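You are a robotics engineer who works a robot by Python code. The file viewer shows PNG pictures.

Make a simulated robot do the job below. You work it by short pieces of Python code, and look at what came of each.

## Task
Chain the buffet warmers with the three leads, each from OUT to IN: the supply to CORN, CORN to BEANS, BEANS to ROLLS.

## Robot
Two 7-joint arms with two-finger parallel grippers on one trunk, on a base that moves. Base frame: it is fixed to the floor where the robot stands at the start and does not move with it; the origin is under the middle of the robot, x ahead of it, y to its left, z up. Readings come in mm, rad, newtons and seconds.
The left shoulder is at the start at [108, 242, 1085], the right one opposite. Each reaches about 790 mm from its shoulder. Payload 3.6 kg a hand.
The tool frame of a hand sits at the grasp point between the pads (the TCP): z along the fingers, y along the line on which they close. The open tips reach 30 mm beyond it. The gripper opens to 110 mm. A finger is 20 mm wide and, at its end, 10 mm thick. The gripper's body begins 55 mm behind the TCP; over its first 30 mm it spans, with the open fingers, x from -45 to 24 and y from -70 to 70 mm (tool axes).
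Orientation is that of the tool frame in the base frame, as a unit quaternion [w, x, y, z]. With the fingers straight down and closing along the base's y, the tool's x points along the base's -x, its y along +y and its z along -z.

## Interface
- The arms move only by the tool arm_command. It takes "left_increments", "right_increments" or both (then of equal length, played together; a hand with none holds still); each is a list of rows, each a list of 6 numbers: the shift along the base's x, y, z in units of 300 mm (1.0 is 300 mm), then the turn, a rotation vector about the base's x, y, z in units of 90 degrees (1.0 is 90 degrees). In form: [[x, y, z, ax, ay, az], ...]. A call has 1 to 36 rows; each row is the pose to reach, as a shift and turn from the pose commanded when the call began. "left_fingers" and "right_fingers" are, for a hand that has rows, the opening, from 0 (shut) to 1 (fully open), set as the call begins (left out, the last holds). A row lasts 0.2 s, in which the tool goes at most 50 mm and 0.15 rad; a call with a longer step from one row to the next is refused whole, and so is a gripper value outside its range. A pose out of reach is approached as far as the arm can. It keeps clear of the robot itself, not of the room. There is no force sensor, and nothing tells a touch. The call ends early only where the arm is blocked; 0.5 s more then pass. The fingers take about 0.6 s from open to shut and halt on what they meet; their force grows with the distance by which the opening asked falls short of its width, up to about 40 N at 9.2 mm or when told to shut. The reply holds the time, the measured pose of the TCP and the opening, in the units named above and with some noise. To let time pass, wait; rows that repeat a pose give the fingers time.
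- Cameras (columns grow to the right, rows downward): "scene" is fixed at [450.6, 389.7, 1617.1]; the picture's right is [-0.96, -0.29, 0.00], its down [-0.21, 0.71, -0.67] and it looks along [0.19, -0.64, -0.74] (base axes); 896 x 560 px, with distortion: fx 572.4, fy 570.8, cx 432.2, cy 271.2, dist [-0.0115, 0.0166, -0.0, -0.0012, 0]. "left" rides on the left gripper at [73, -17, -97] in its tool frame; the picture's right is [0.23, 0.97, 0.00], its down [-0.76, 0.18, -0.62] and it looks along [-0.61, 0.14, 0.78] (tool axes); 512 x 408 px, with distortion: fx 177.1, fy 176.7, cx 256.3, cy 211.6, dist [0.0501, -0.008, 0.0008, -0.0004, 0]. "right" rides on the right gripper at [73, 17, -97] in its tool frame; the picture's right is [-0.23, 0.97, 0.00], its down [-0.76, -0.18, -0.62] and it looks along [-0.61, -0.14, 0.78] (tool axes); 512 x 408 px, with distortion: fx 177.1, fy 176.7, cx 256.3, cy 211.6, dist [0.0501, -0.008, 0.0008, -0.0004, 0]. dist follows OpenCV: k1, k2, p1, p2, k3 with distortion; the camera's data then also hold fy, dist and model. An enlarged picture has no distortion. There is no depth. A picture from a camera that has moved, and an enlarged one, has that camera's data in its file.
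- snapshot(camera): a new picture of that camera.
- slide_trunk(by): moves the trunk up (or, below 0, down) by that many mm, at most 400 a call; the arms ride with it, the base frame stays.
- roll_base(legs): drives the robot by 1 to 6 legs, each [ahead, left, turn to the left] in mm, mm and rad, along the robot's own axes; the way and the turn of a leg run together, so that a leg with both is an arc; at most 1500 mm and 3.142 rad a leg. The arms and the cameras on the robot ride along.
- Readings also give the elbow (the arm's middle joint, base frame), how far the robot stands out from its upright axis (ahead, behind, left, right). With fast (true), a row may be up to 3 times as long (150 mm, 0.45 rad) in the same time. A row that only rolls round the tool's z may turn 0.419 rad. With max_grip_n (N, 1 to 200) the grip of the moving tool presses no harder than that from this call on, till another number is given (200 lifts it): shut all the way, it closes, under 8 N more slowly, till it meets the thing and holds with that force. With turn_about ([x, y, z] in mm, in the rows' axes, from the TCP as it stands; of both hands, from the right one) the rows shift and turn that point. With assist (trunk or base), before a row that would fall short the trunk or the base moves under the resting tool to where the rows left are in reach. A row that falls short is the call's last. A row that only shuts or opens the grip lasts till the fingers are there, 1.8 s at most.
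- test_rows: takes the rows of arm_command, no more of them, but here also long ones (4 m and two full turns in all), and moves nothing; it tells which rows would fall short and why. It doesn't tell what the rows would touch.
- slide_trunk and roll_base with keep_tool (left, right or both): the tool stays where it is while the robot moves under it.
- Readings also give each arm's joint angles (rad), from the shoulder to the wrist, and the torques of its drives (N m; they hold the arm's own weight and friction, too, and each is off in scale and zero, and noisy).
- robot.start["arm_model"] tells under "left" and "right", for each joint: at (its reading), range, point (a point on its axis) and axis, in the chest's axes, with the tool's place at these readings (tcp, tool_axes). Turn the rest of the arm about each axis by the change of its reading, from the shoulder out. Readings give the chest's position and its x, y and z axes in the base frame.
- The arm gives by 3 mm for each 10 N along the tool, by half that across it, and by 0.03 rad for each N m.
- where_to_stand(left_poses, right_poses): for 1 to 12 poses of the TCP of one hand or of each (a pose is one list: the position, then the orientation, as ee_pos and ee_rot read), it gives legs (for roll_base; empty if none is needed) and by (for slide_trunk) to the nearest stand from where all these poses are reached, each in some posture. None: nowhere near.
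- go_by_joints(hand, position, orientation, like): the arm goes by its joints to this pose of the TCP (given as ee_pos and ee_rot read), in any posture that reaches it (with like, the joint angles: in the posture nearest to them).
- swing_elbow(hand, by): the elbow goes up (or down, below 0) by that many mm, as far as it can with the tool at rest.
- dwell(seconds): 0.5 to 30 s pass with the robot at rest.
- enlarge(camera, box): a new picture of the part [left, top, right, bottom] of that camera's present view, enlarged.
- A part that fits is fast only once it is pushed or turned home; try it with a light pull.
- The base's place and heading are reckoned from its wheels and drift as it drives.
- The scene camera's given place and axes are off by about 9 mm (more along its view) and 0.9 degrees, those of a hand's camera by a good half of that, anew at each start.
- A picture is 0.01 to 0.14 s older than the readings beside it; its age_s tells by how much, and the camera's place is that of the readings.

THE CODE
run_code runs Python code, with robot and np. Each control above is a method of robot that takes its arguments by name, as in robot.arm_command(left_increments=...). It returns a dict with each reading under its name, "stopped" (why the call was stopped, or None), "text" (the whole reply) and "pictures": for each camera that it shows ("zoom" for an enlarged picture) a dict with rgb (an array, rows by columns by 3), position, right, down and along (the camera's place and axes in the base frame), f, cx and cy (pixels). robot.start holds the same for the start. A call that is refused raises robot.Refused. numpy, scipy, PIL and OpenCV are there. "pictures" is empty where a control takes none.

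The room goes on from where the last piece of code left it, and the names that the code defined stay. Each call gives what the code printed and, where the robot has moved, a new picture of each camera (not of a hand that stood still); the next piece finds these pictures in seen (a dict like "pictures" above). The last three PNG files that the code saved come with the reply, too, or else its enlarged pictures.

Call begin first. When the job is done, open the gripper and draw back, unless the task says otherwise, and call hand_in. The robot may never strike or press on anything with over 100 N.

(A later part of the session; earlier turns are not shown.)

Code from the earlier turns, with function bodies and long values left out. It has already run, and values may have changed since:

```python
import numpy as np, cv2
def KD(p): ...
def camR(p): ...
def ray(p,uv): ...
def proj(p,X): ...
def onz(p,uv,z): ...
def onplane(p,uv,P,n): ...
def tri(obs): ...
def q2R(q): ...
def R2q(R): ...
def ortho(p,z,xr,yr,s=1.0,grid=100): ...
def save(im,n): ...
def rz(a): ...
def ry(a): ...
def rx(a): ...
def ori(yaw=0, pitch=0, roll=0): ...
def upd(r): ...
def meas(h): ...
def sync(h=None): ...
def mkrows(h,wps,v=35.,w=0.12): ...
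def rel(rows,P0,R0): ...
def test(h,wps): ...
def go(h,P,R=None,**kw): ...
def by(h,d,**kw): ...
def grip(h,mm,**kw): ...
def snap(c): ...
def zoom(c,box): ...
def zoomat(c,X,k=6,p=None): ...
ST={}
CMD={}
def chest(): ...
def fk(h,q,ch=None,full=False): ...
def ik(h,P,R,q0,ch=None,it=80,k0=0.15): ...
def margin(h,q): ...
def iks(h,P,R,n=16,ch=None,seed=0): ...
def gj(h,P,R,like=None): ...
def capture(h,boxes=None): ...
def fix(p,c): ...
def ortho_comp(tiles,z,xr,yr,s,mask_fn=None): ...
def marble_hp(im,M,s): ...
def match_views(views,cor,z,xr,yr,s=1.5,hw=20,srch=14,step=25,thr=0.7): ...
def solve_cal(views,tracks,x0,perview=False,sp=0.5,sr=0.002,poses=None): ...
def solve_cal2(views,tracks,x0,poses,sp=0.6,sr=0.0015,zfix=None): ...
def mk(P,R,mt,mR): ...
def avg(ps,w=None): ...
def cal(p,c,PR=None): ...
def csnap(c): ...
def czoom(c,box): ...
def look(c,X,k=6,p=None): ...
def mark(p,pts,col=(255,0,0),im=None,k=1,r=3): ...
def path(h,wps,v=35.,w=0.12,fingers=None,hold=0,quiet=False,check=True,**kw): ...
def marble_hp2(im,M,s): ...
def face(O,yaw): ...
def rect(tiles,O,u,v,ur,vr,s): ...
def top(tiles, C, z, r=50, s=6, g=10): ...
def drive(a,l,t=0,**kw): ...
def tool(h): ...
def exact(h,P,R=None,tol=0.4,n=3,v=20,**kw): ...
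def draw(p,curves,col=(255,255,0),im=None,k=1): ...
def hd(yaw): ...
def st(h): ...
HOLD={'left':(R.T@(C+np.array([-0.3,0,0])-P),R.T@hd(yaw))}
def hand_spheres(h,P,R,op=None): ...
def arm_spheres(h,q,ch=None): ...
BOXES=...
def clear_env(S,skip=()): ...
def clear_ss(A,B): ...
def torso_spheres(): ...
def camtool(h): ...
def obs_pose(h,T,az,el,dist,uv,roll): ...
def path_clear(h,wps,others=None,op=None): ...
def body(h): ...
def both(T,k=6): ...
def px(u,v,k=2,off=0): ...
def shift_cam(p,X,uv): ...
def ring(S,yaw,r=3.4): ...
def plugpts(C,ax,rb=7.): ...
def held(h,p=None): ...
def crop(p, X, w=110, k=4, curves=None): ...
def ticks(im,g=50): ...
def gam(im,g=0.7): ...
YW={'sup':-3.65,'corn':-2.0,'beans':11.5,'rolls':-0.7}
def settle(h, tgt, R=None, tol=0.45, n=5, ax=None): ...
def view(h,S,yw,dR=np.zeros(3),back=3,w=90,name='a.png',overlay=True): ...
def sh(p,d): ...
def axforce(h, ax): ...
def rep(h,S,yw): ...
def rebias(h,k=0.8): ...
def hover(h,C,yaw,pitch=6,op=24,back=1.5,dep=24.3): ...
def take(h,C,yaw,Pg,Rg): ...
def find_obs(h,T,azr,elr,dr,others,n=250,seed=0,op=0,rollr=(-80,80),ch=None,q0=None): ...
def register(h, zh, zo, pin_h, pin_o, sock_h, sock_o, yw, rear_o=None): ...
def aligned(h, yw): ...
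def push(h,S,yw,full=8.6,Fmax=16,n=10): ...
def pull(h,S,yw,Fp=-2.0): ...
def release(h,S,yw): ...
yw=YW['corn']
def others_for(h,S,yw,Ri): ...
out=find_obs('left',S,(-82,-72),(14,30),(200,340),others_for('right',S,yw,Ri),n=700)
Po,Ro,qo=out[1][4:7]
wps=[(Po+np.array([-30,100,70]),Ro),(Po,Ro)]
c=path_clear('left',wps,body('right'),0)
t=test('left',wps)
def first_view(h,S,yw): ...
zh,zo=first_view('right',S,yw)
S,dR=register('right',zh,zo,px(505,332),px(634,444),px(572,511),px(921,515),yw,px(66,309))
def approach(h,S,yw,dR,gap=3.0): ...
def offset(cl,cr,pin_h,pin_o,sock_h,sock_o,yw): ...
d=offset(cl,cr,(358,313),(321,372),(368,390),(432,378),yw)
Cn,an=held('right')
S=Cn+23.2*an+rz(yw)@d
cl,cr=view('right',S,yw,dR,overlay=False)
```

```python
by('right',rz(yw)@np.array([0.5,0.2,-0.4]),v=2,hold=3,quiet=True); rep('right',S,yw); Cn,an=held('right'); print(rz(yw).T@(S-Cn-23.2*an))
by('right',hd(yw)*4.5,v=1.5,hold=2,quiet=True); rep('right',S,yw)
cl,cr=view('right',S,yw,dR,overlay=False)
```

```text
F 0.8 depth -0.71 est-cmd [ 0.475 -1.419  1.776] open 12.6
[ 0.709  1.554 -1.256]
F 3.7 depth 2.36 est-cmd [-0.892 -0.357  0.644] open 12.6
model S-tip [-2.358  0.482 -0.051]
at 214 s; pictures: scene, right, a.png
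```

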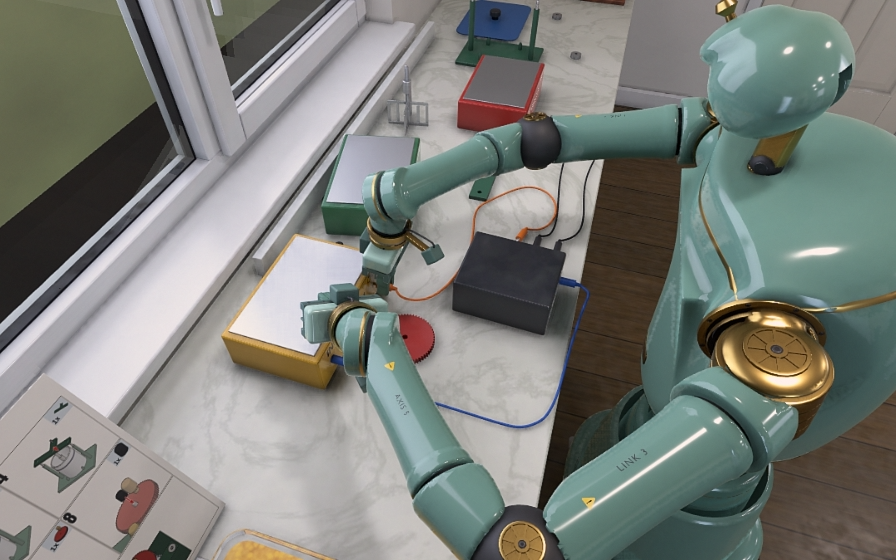

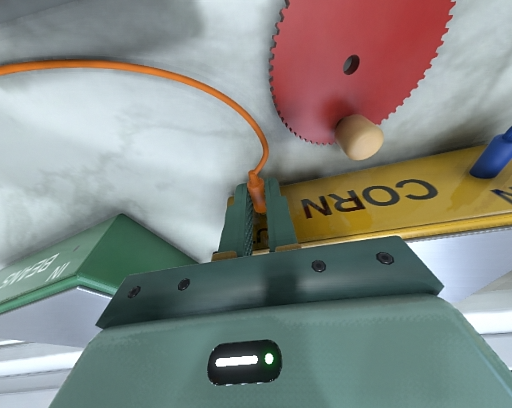

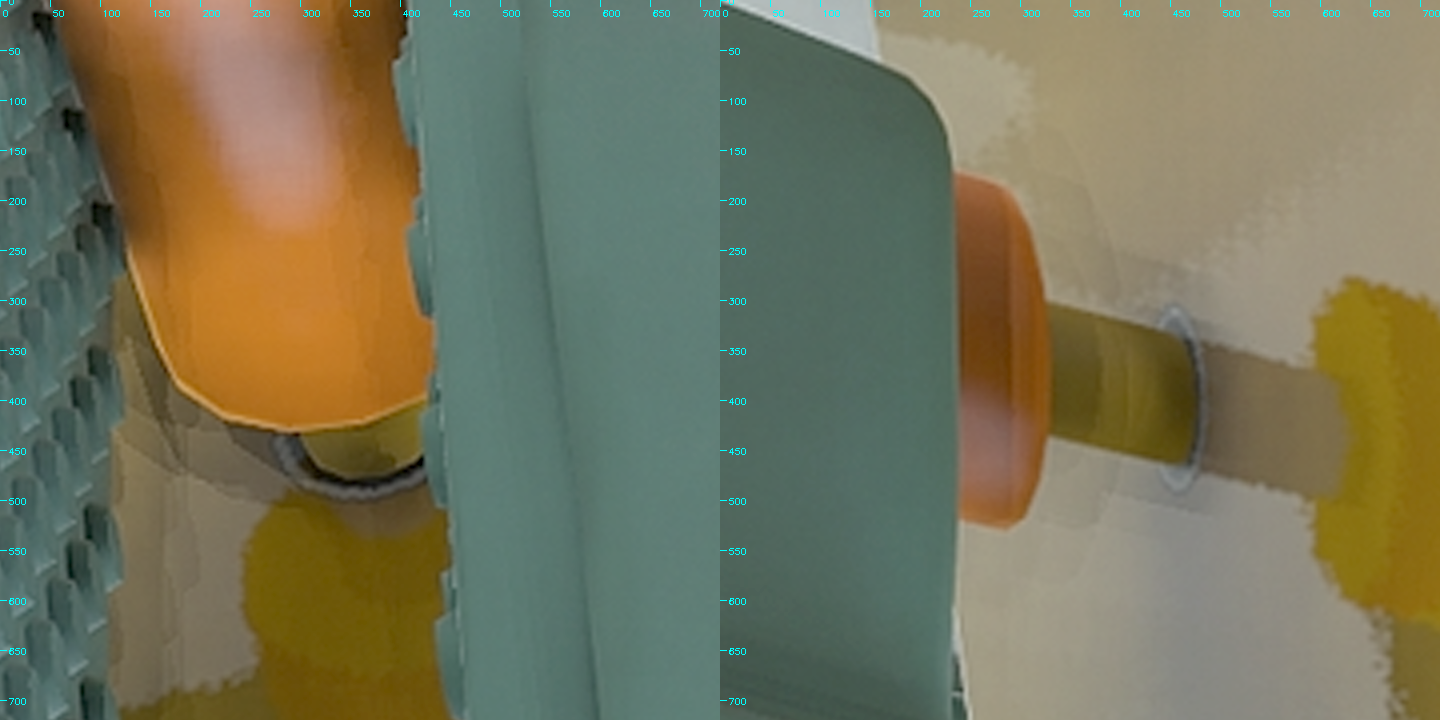

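```python
push('right',S,yw,full=8.4)
by('right',hd(yw)*1.0,v=1,hold=2,quiet=True); rep('right',S,yw)
cl,cr=view('right',S,yw,dR,overlay=False)
```

```text
F 4.9 depth 4.14 est-cmd [-1.06  -0.568  0.212] open 12.6
F 6.9 depth 4.68 est-cmd [-2.523 -0.203  0.648] open 12.6
F 8.8 depth 5.94 est-cmd [-3.193 -0.647  0.723] open 12.6
F 9.2 depth 8.54 est-cmd [-2.597 -0.479  1.369] open 12.6
F 9.5 depth 9.62 est-cmd [-2.527  0.146  0.865] open 12.6
model S-tip [-9.616 -0.059 -0.153]
at 218 s; pictures: scene, right, a.png
```

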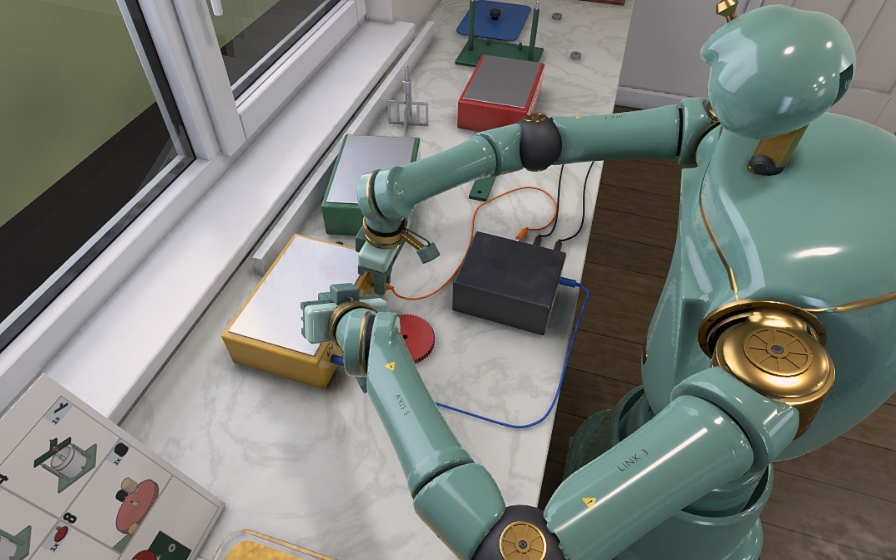

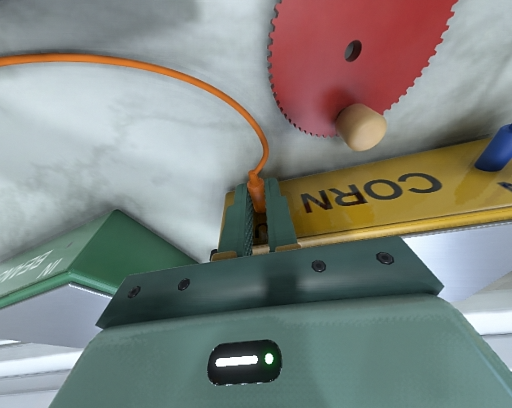

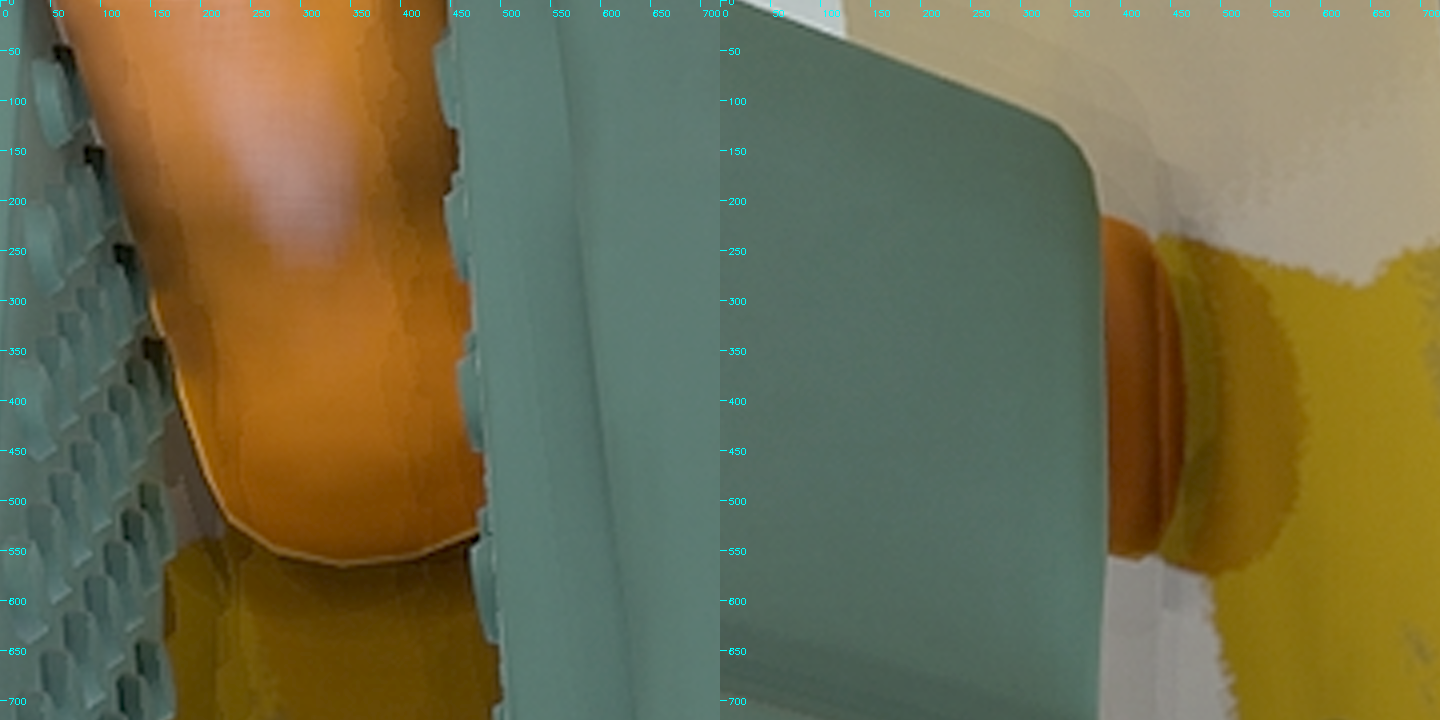

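```python
ims=[]
for i in range(3):
    by('right',hd(yw)*1.0,v=1,hold=2,quiet=True); F,d=rep('right',S,yw)
    ims.append(gam(view('right',S,yw,dR,overlay=False)[1]['rgb'])[100:650,200:700])
    if F>12: break
save(np.hstack(ims),'a.png')
```

```text
F 9.4 depth 9.79 est-cmd [-3.303  0.36   1.78 ] open 12.6
model S-tip [-9.794 -0.276 -1.019]
F 9.8 depth 10.03 est-cmd [-4.065  0.471  1.532] open 12.6
model S-tip [-10.027  -0.31   -0.765]
F 12.7 depth 9.99 est-cmd [-5.061  0.473  1.599] open 12.6
model S-tip [-9.991 -0.279 -0.787]
at 220 s; pictures: scene, a.png
```

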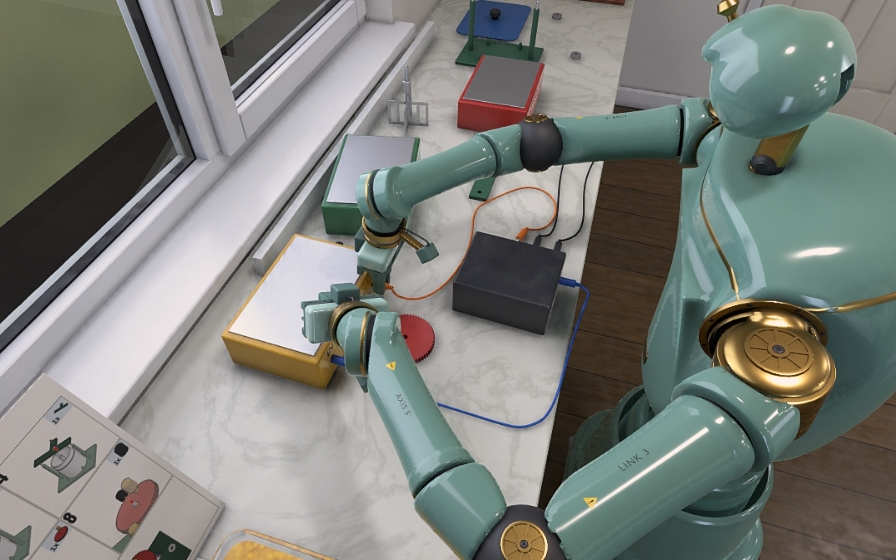

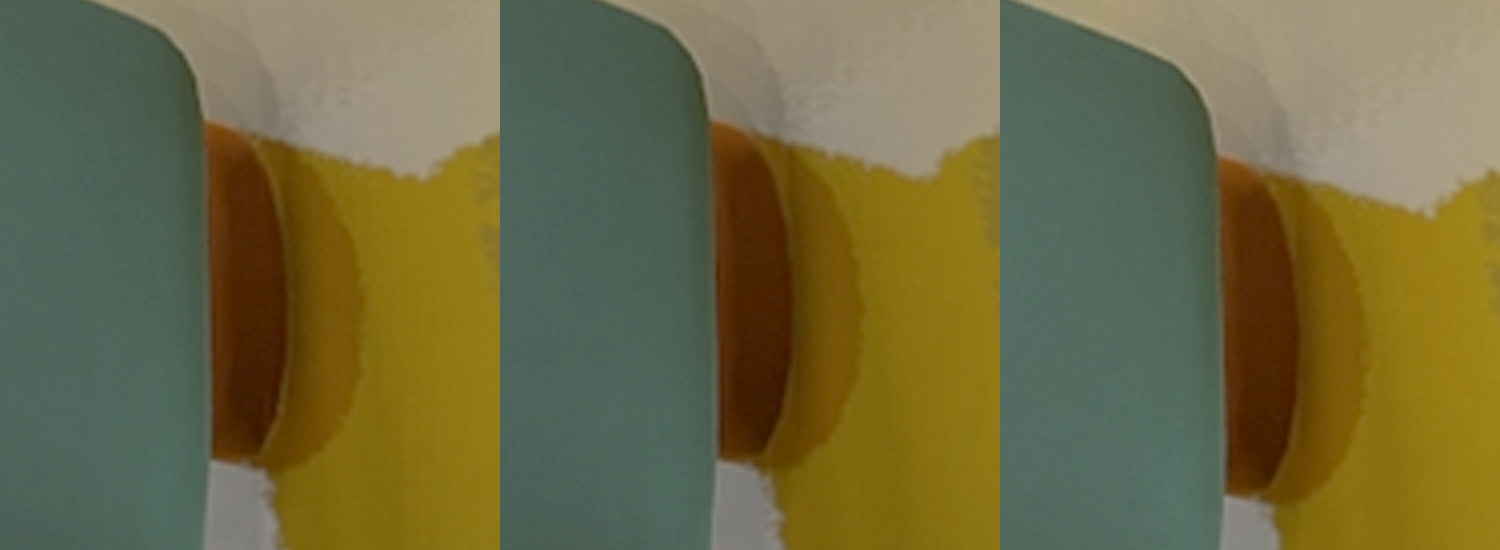

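```python
pull('right',S,yw)
c2=view('right',S,yw,dR,overlay=False)[1]
release('right',S,yw)
zo=look('left',S-hd(yw)*15,4); save(np.hstack([cv2.resize(gam(c2['rgb']),(410,410)),gam(zo['rgb'])[:410]]),'a.png')
wps=[(CMD['left'][0]+np.array([-60,80,90]),None)]
print(path_clear('left',wps,body('right'))); path('left',wps,v=25)
wps=[(np.array([620,-420,975]),ori(30,6)),(np.array([530,-500,930]),ori(50,6))]
print(path_clear('right',wps,body('left'))); path('right',wps,v=25,hold=3,fingers=23/110)
z=look('right',(520,-495,807),3); save(top([z],(515,-495),807,r=60,s=7),'b.png')
```

```text
F 11.6 depth 10.04 est-cmd [-3.542  0.455  1.602] open 12.6
F 7.8 depth 10.08 est-cmd [-2.07   0.457  1.515] open 12.6
F 3.5 depth 10.57 est-cmd [-0.232  0.281  1.617] open 12.6
F 3.1 depth 10.54 est-cmd [0.439 0.284 1.627] open 12.6
F -1.6 depth 10.37 est-cmd [0.921 0.202 1.371] open 12.6
F -5.6 depth 10.03 est-cmd [ 1.202 -0.012  1.239] open 12.6
model S-tip [-10.03    0.331  -0.842]
F -2.3 depth 9.98 est-cmd [-0.389 -0.004  1.3  ] open 12.6
right at [ 725.8 -253.8  959.6] err [ 0.781 -1.102  0.705] rot err [-0.001  0.003 -0.001] open 28.3 t 229.6
((53.21481913817365, 'corn'), 74.69784514951661)
left at [ 699.8  -29.6 1037.7] err [-1.943 -2.473  0.951] rot err [ 0.004 -0.001 -0.001] open 0.0 t 231.3
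((56.30983576007327, 'sup'), 134.2511505906011)
right at [ 527.6 -500.6  931.2] err [-2.4 -0.6  1.2] rot err [ 0.002 -0.     0.002] open 22.4 t 234.7
at 235 s; pictures: scene, right, left, a.png, b.png
```

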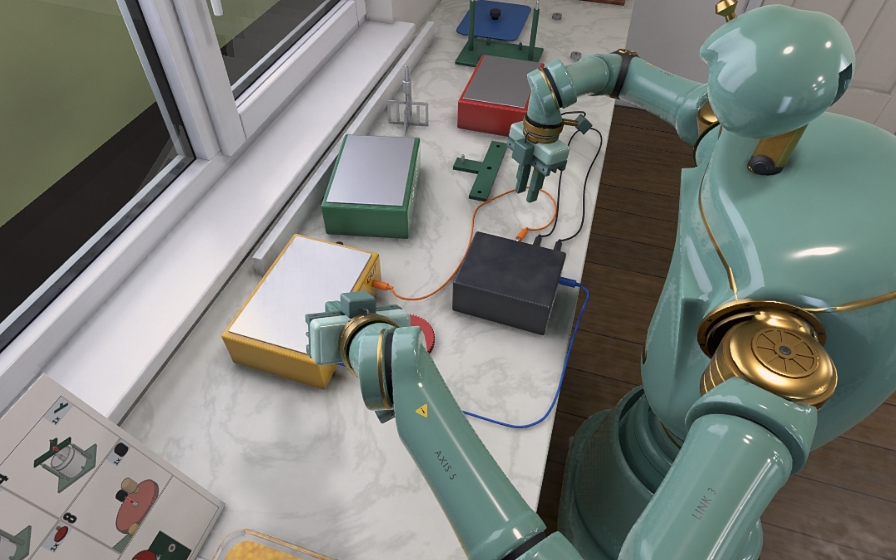

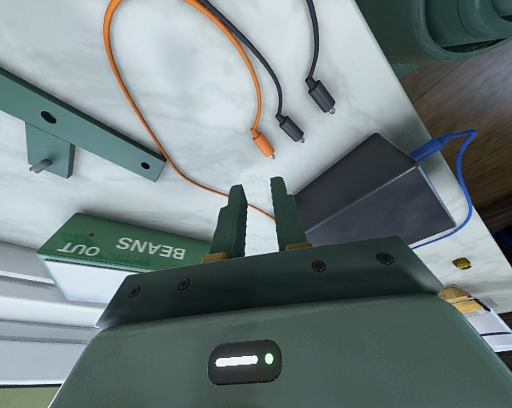

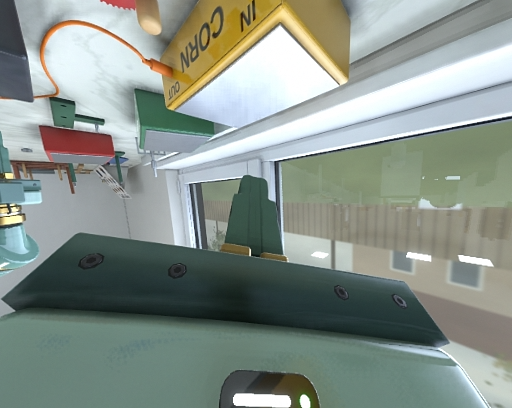

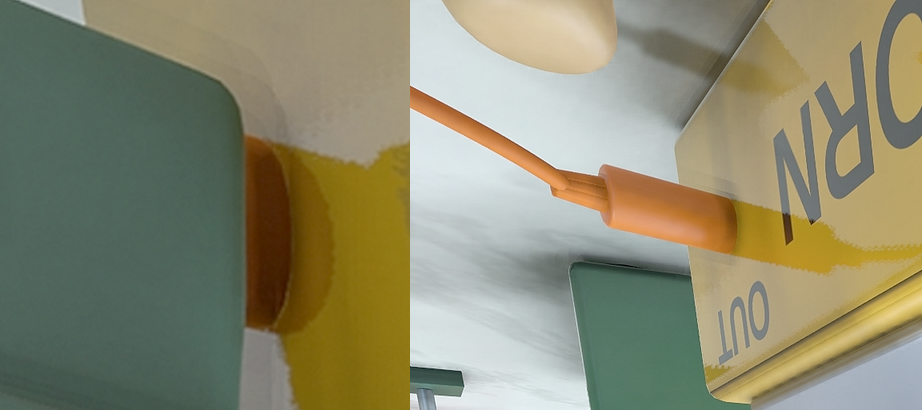

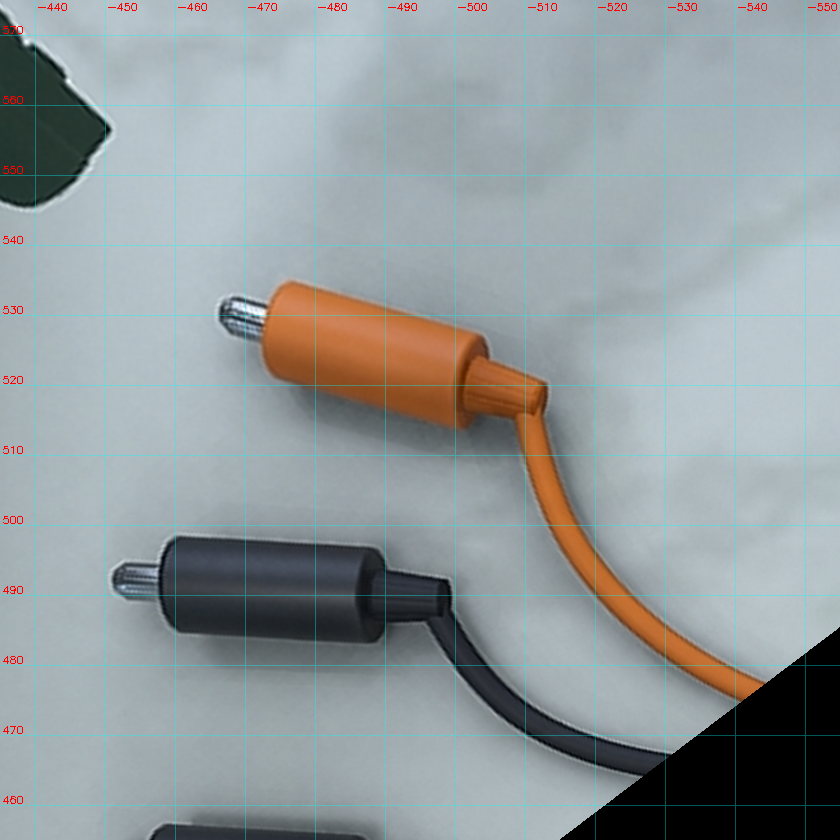

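```python
C=np.array([524.4,-488.9,807]); yaw=74.6
go('right',(522,-497,890),ori(yaw,6),v=20,quiet=True)
Pg,Rg,z=hover('right',C,yaw,op=22)
save(draw(z,plugpts(C,hd(yaw)),k=2),'a.png')
```

```text
right at [ 520.8 -493.8  849.2] err [-2.055  0.708  1.126] rot err [0.002 0.008 0.001] open 22.4 t 237.2
cmd [ 522.855 -494.508  848.074] read-cmd [-2.055  0.708  1.126] est-cmd [-1.722 -0.21   1.164] rot [1.056 7.321 0.314] ch [200.2, -277.0, 1096.6]
at 237 s; pictures: scene, right, a.png
```

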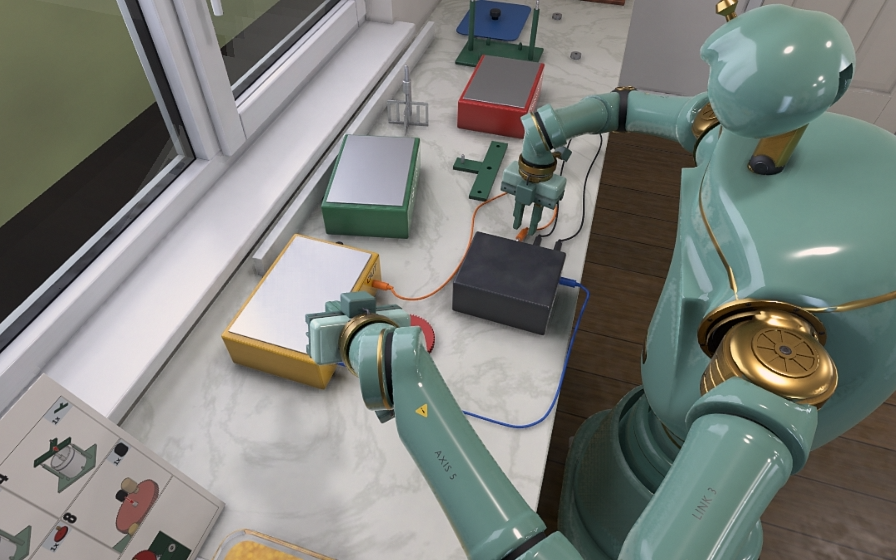

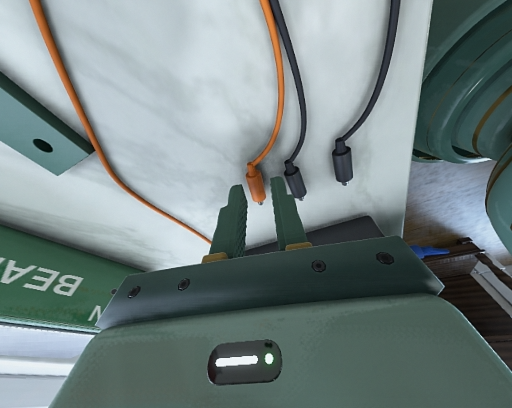

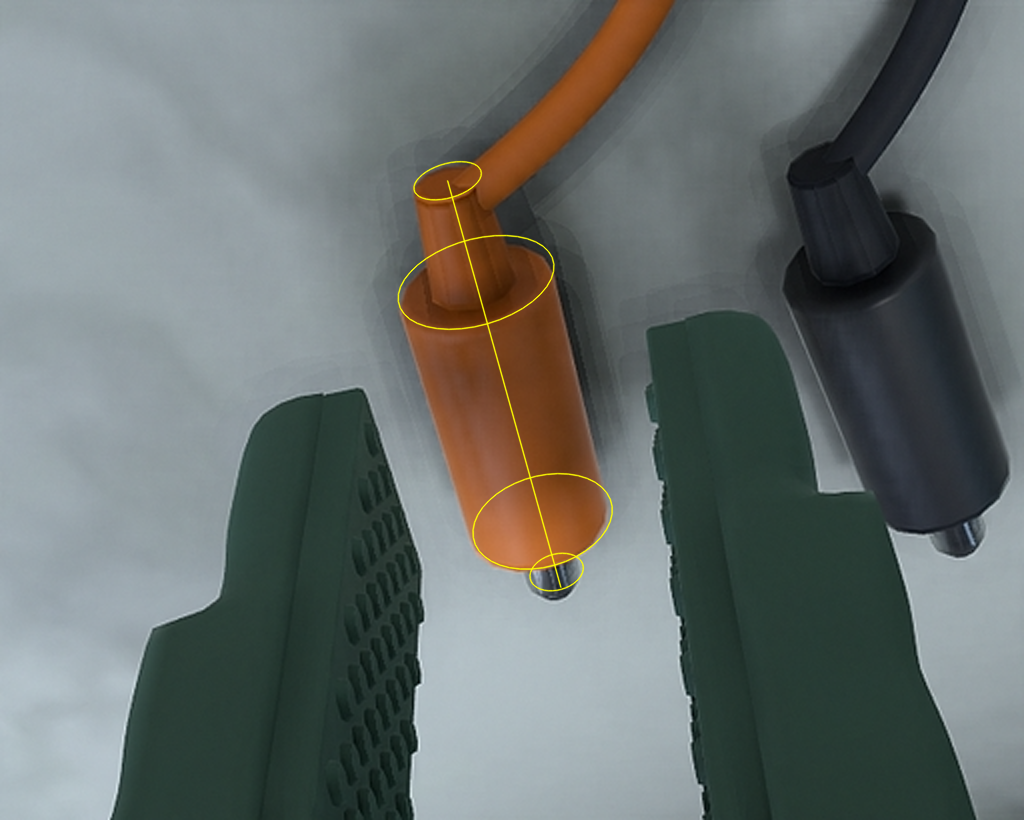

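```python
z0,z1=take('right',C,yaw,Pg,Rg)
S=np.array([753.5,-452,839]); yw=YW['beans']; Ri=ori(yw,6)
Ppre=S-hd(yw)*(23.2+22)-Ri@HOLD['right'][0]
wps=[(np.array([527,-490,885]),Rg),(np.array([600,-470,905]),ori(50,6)),(Ppre+[-25,-4,25],Ri),(Ppre,Ri)]
print(path_clear('right',wps,body('left'),13),test('right',wps))
path('right',wps,v=10,w=0.07,hold=2)
z2=look('right',held('right')[0]+hd(yw)*10,4)
save(np.hstack([draw(z0,plugpts(C,hd(yaw))),draw(z1,plugpts(*held('right',z1))),draw(z2,plugpts(*held('right',z2))+[ring(S,yw,3.8)])]),'a.png')
BOXES['orangeplug']=(728,-254,-2,30,9,800,850)
out=find_obs('left',S,(-68,-57),(14,30),(200,340),others_for('right',S,yw,Ri),n=900); print(ST['left_joint angles'])
```

```text
pre [0.515 0.052 0.221] [14.45, 3.5, 7.92, 2.05, -0.05, 0.02, 0.04]
right at [ 522.8 -493.2  830.2] err [-0.985  0.671 -1.519] rot err [ 0.003 -0.003 -0.003] open 12.2 t 240.8
(array([-2.051,  0.   , 23.934]), array([-0.994,  0.   ,  0.108]))
((13.148866567218299, 'table'), 333.895279145418) every row is in reach
right at [ 705.3 -462.2  862.2] err [ 0.543 -0.283 -0.388] rot err [ 0.005 -0.001  0.006] open 12.2 t 246.9
q at insert [ 1.614  0.524 -1.37   1.366  1.918 -1.876  1.216] 3.595093471822542e-13
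score -0.32 clear 31 margin 0.64 [-67.  18. 212. 182.  92. -20.] [ 770.346 -337.021  912.275] [ 1.292  0.24  -1.055  1.446  1.129 -0.935  0.595]
score -0.45 clear 43 margin 0.76 [-66.  15. 288. 265. 102.   1.] [ 691.609 -298.617  945.464] [ 1.162  0.477 -0.943  1.75   1.569 -0.845 -0.098]
score -0.47 clear 44 margin 0.73 [-66.  17. 284. 314. 137.   9.] [ 664.823 -319.959  939.243] [ 1.187  0.331 -0.849  1.608  1.9   -1.3   -0.247]
score -0.47 clear 44 margin 0.64 [-60.  17. 286. 261.  94.   2.] [ 681.217 -310.446  955.529] [ 1.268  0.511 -1.098  1.869  1.218 -0.787  0.34 ]
[1.787, 1.241, -1.396, 1.962, 1.866, -0.773, -0.157]
at 247 s; pictures: scene, right, a.png
```

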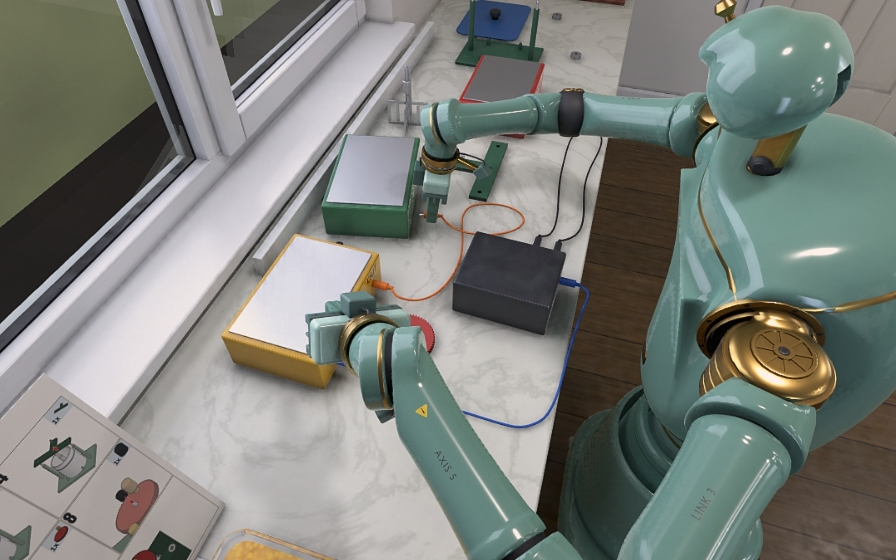

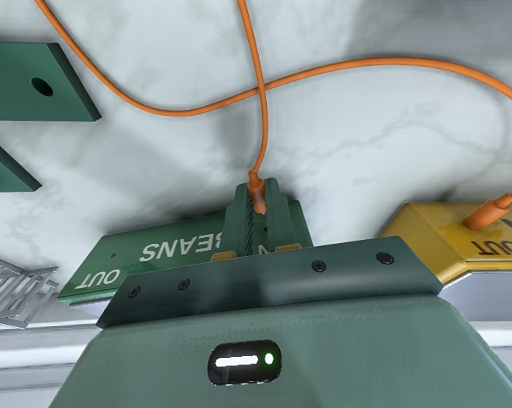

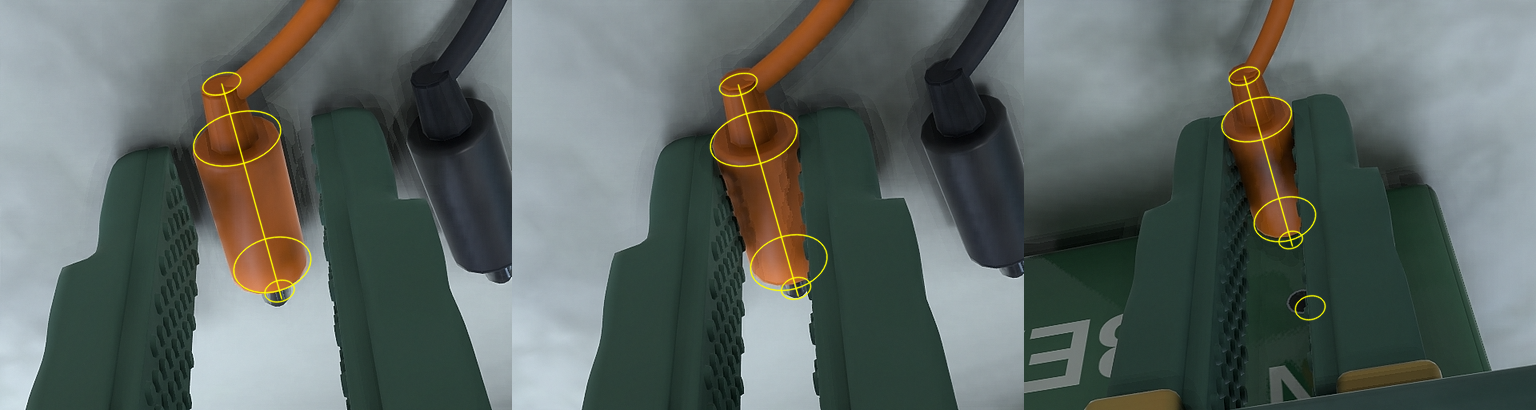

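```python
Po,Ro,qo=out[1][4:7]
wps=[(Po+np.array([-10,70,70]),Ro),(Po,Ro)]
c=path_clear('left',wps,body('right'),0); t=test('left',wps); print(c,t)
assert c[0][0]>25 and c[1]>25
path('left',wps,v=25); upd(robot.dwell(seconds=1))
zh,zo=first_view('right',S,yw)
```

```text
((36.142619031963775, 'dish'), 57.98449162082399) every row is in reach
left at [ 690.  -302.2  947.2] err [-1.609 -3.583  1.736] rot err [-0.002  0.001 -0.002] open 0.0 t 250.0
model px (2x): pin_h [476.93  298.298] pin_o [565.049 415.426] rear_o [144.228 270.493] S_h [535.974 502.112] S_o [771.219 497.505]
at 251 s; pictures: scene, left, a.png
```

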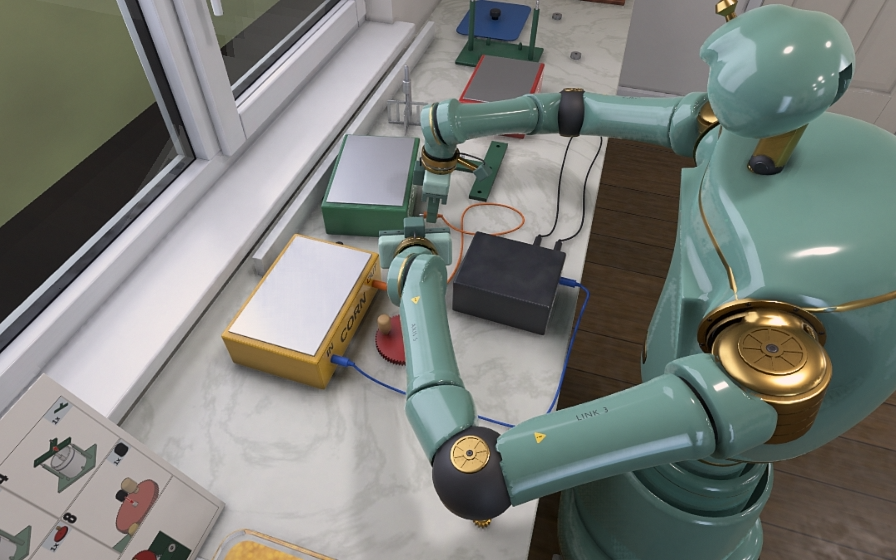

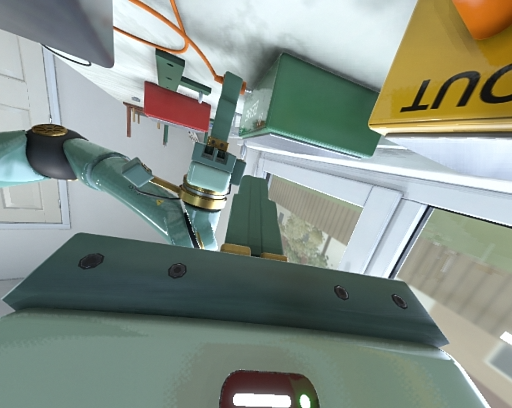

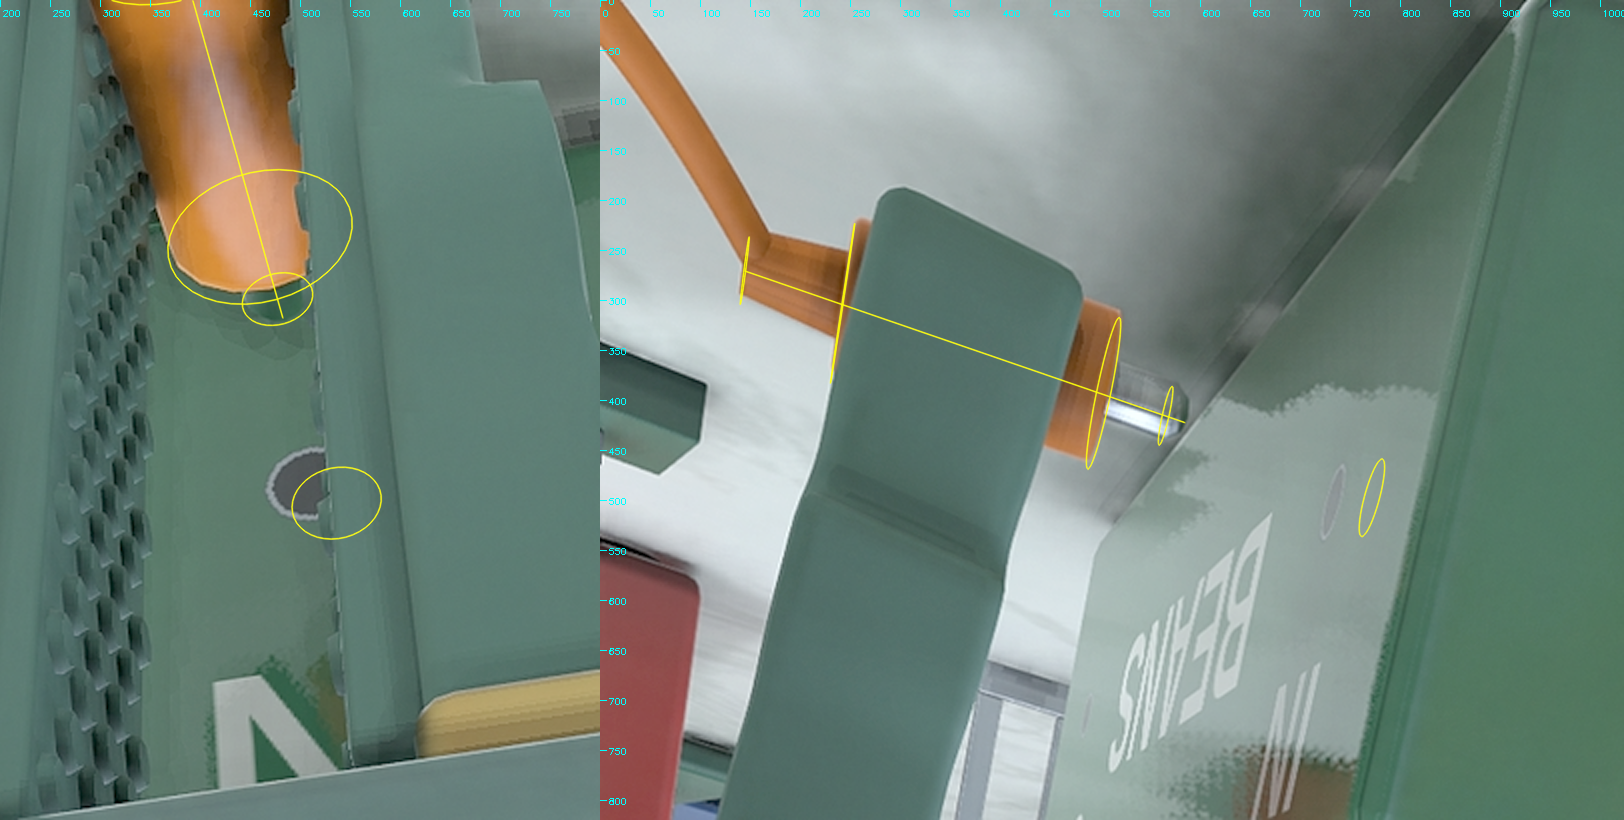

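```python
S,dR=register('right',zh,zo,px(474,287),px(567,405),px(511,483),px(733,502),yw,px(145,263))
cl,cr=approach('right',S,yw,dR)
```

```text
len 45.04647800355476
res [0.08, 0.08] [0.22, 0.22] S [ 749.861 -454.257  840.006] S-tip [18.092 -0.951  3.277] axis pitch -0.4564495260136961 yaw 11.887325061291344 HOLD (array([-1.846, -0.14 , 24.921]), array([-0.993, -0.   ,  0.116]))
right at [ 718.2 -460.3  863. ] err [ 1.576  0.71  -1.547] rot err [0.001 0.001 0.006] open 12.2 t 252.2
right settled after 3 err [-0.267 -0.156 -0.043] cmd-tgt [-0.078  0.085  0.717]
model S-tip [ 3.339 -0.092  0.095]
at 255 s; pictures: scene, right, a.png
```

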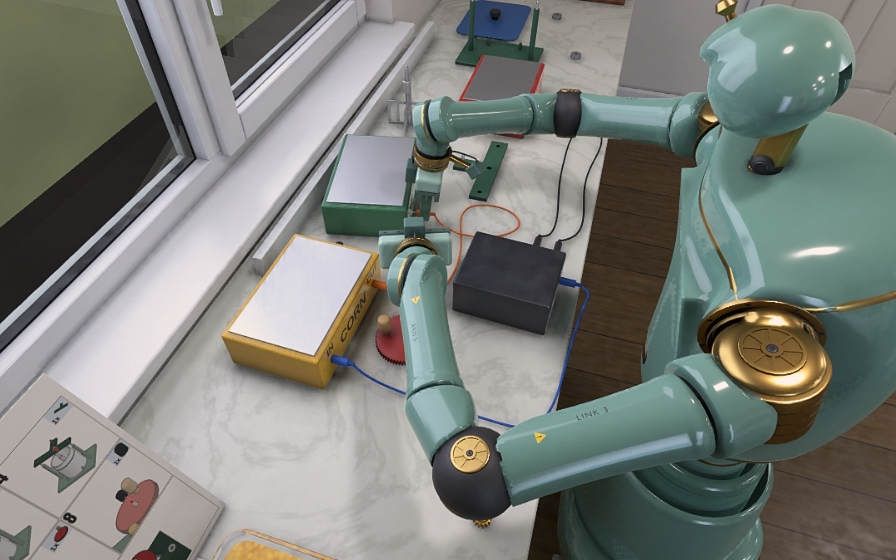

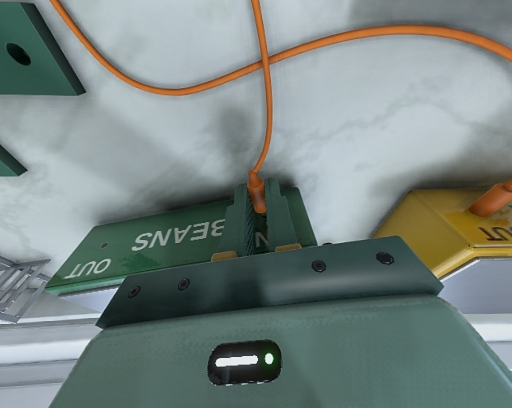

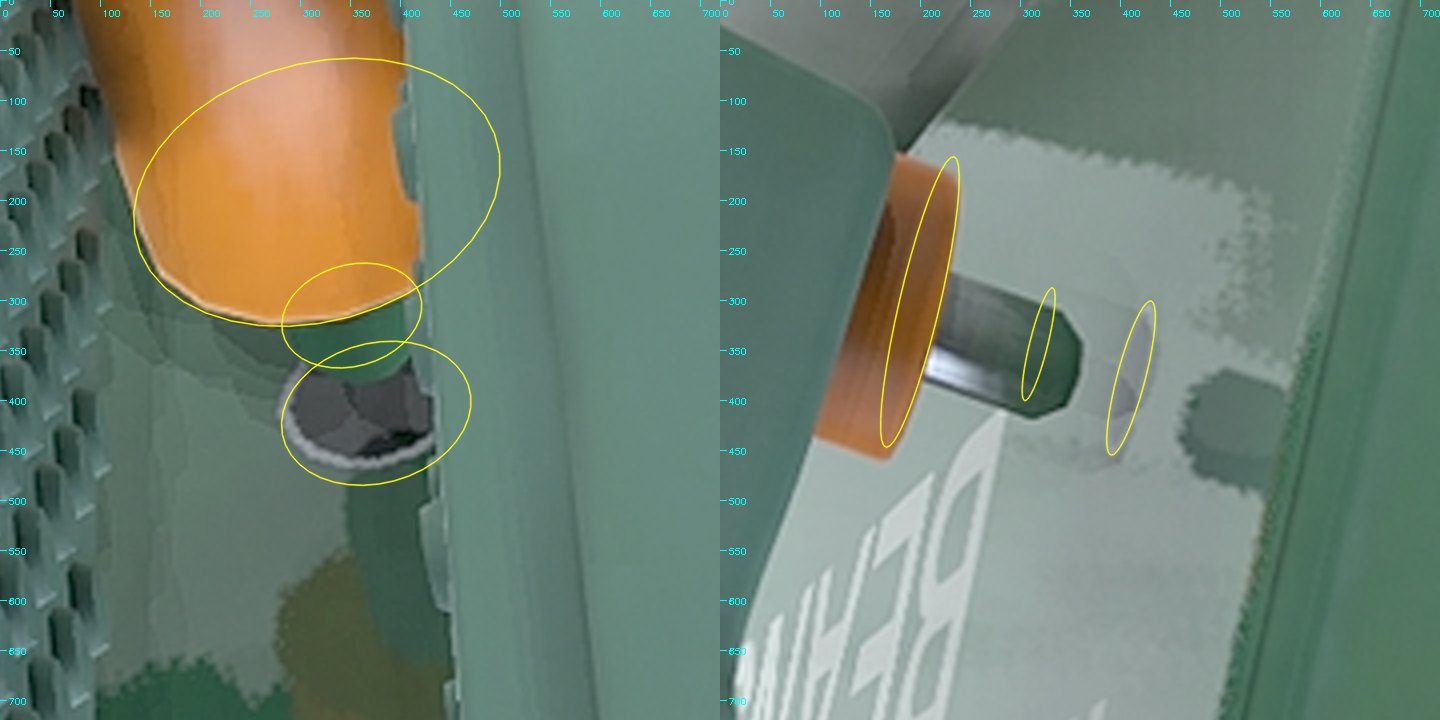

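```python
d=offset(cl,cr,(352,314),(322,361),(372,399),(411,378),yw)
Cn,an=held('right'); S=Cn+23.2*an+rz(yw)@d
by('right',rz(yw)@np.array([1.0,d[1],d[2]]),v=2,hold=3,quiet=True); Cn,an=held('right'); print(rz(yw).T@(S-Cn-23.2*an))
by('right',hd(yw)*5,v=1.5,hold=2,quiet=True); rep('right',S,yw)
cl,cr=view('right',S,yw,dR,overlay=False)
```

```text
res [0.41, 0.41] [0.27, 0.27] socket - tip [ 3.091 -0.175 -0.577]
[ 1.901 -0.525  0.02 ]
F 3.7 depth 2.43 est-cmd [-0.638  0.258 -0.41 ] open 12.2
model S-tip [-2.434 -0.473 -0.27 ]
at 257 s; pictures: scene, right, a.png
```

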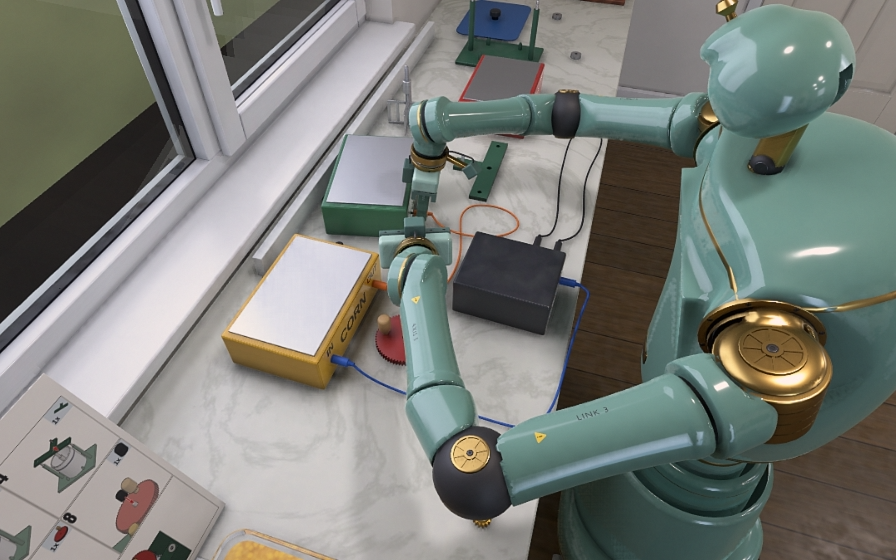

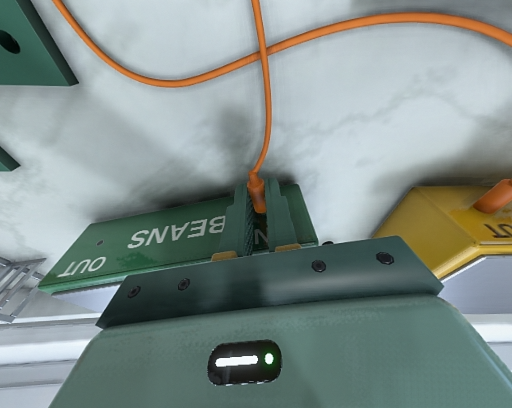

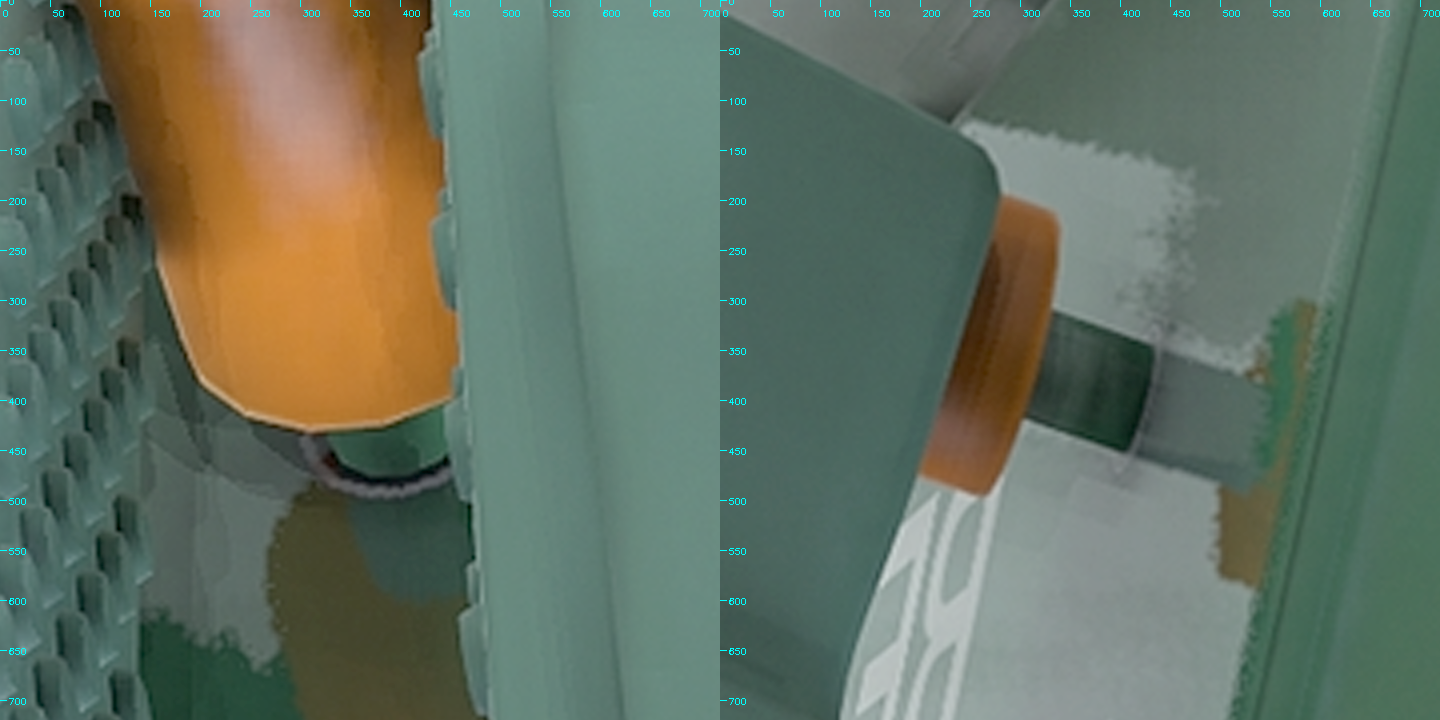

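```python
def home(h,S,yw,dR):
    push(h,S,yw,full=8.4); ims=[gam(view(h,S,yw,dR,overlay=False)[1]['rgb'])[130:650,150:650]]
    for i in range(3):
        by(h,hd(yw)*1.0,v=1,hold=2,quiet=True); F,d=rep(h,S,yw)
        ims.append(gam(view(h,S,yw,dR,overlay=False)[1]['rgb'])[130:650,150:650])
        if F>12: break
    save(np.hstack(ims),'a.png')
home('right',S,yw,dR)
```

```text
F 4.8 depth 3.23 est-cmd [-1.853 -0.001 -0.232] open 12.2
F 8.6 depth 4.41 est-cmd [-2.594 -0.717 -0.766] open 12.2
F 11.0 depth 5.06 est-cmd [-3.906  0.586 -0.31 ] open 12.2
F 9.2 depth 7.65 est-cmd [-3.331  0.714 -0.996] open 12.2
F 10.5 depth 8.97 est-cmd [-3.964 -0.353  0.219] open 12.2
model S-tip [-8.968  0.16  -0.743]
F 14.9 depth 8.97 est-cmd [-4.919 -0.34   0.285] open 12.2
model S-tip [-8.965  0.113 -0.755]
at 263 s; pictures: scene, right, a.png
```

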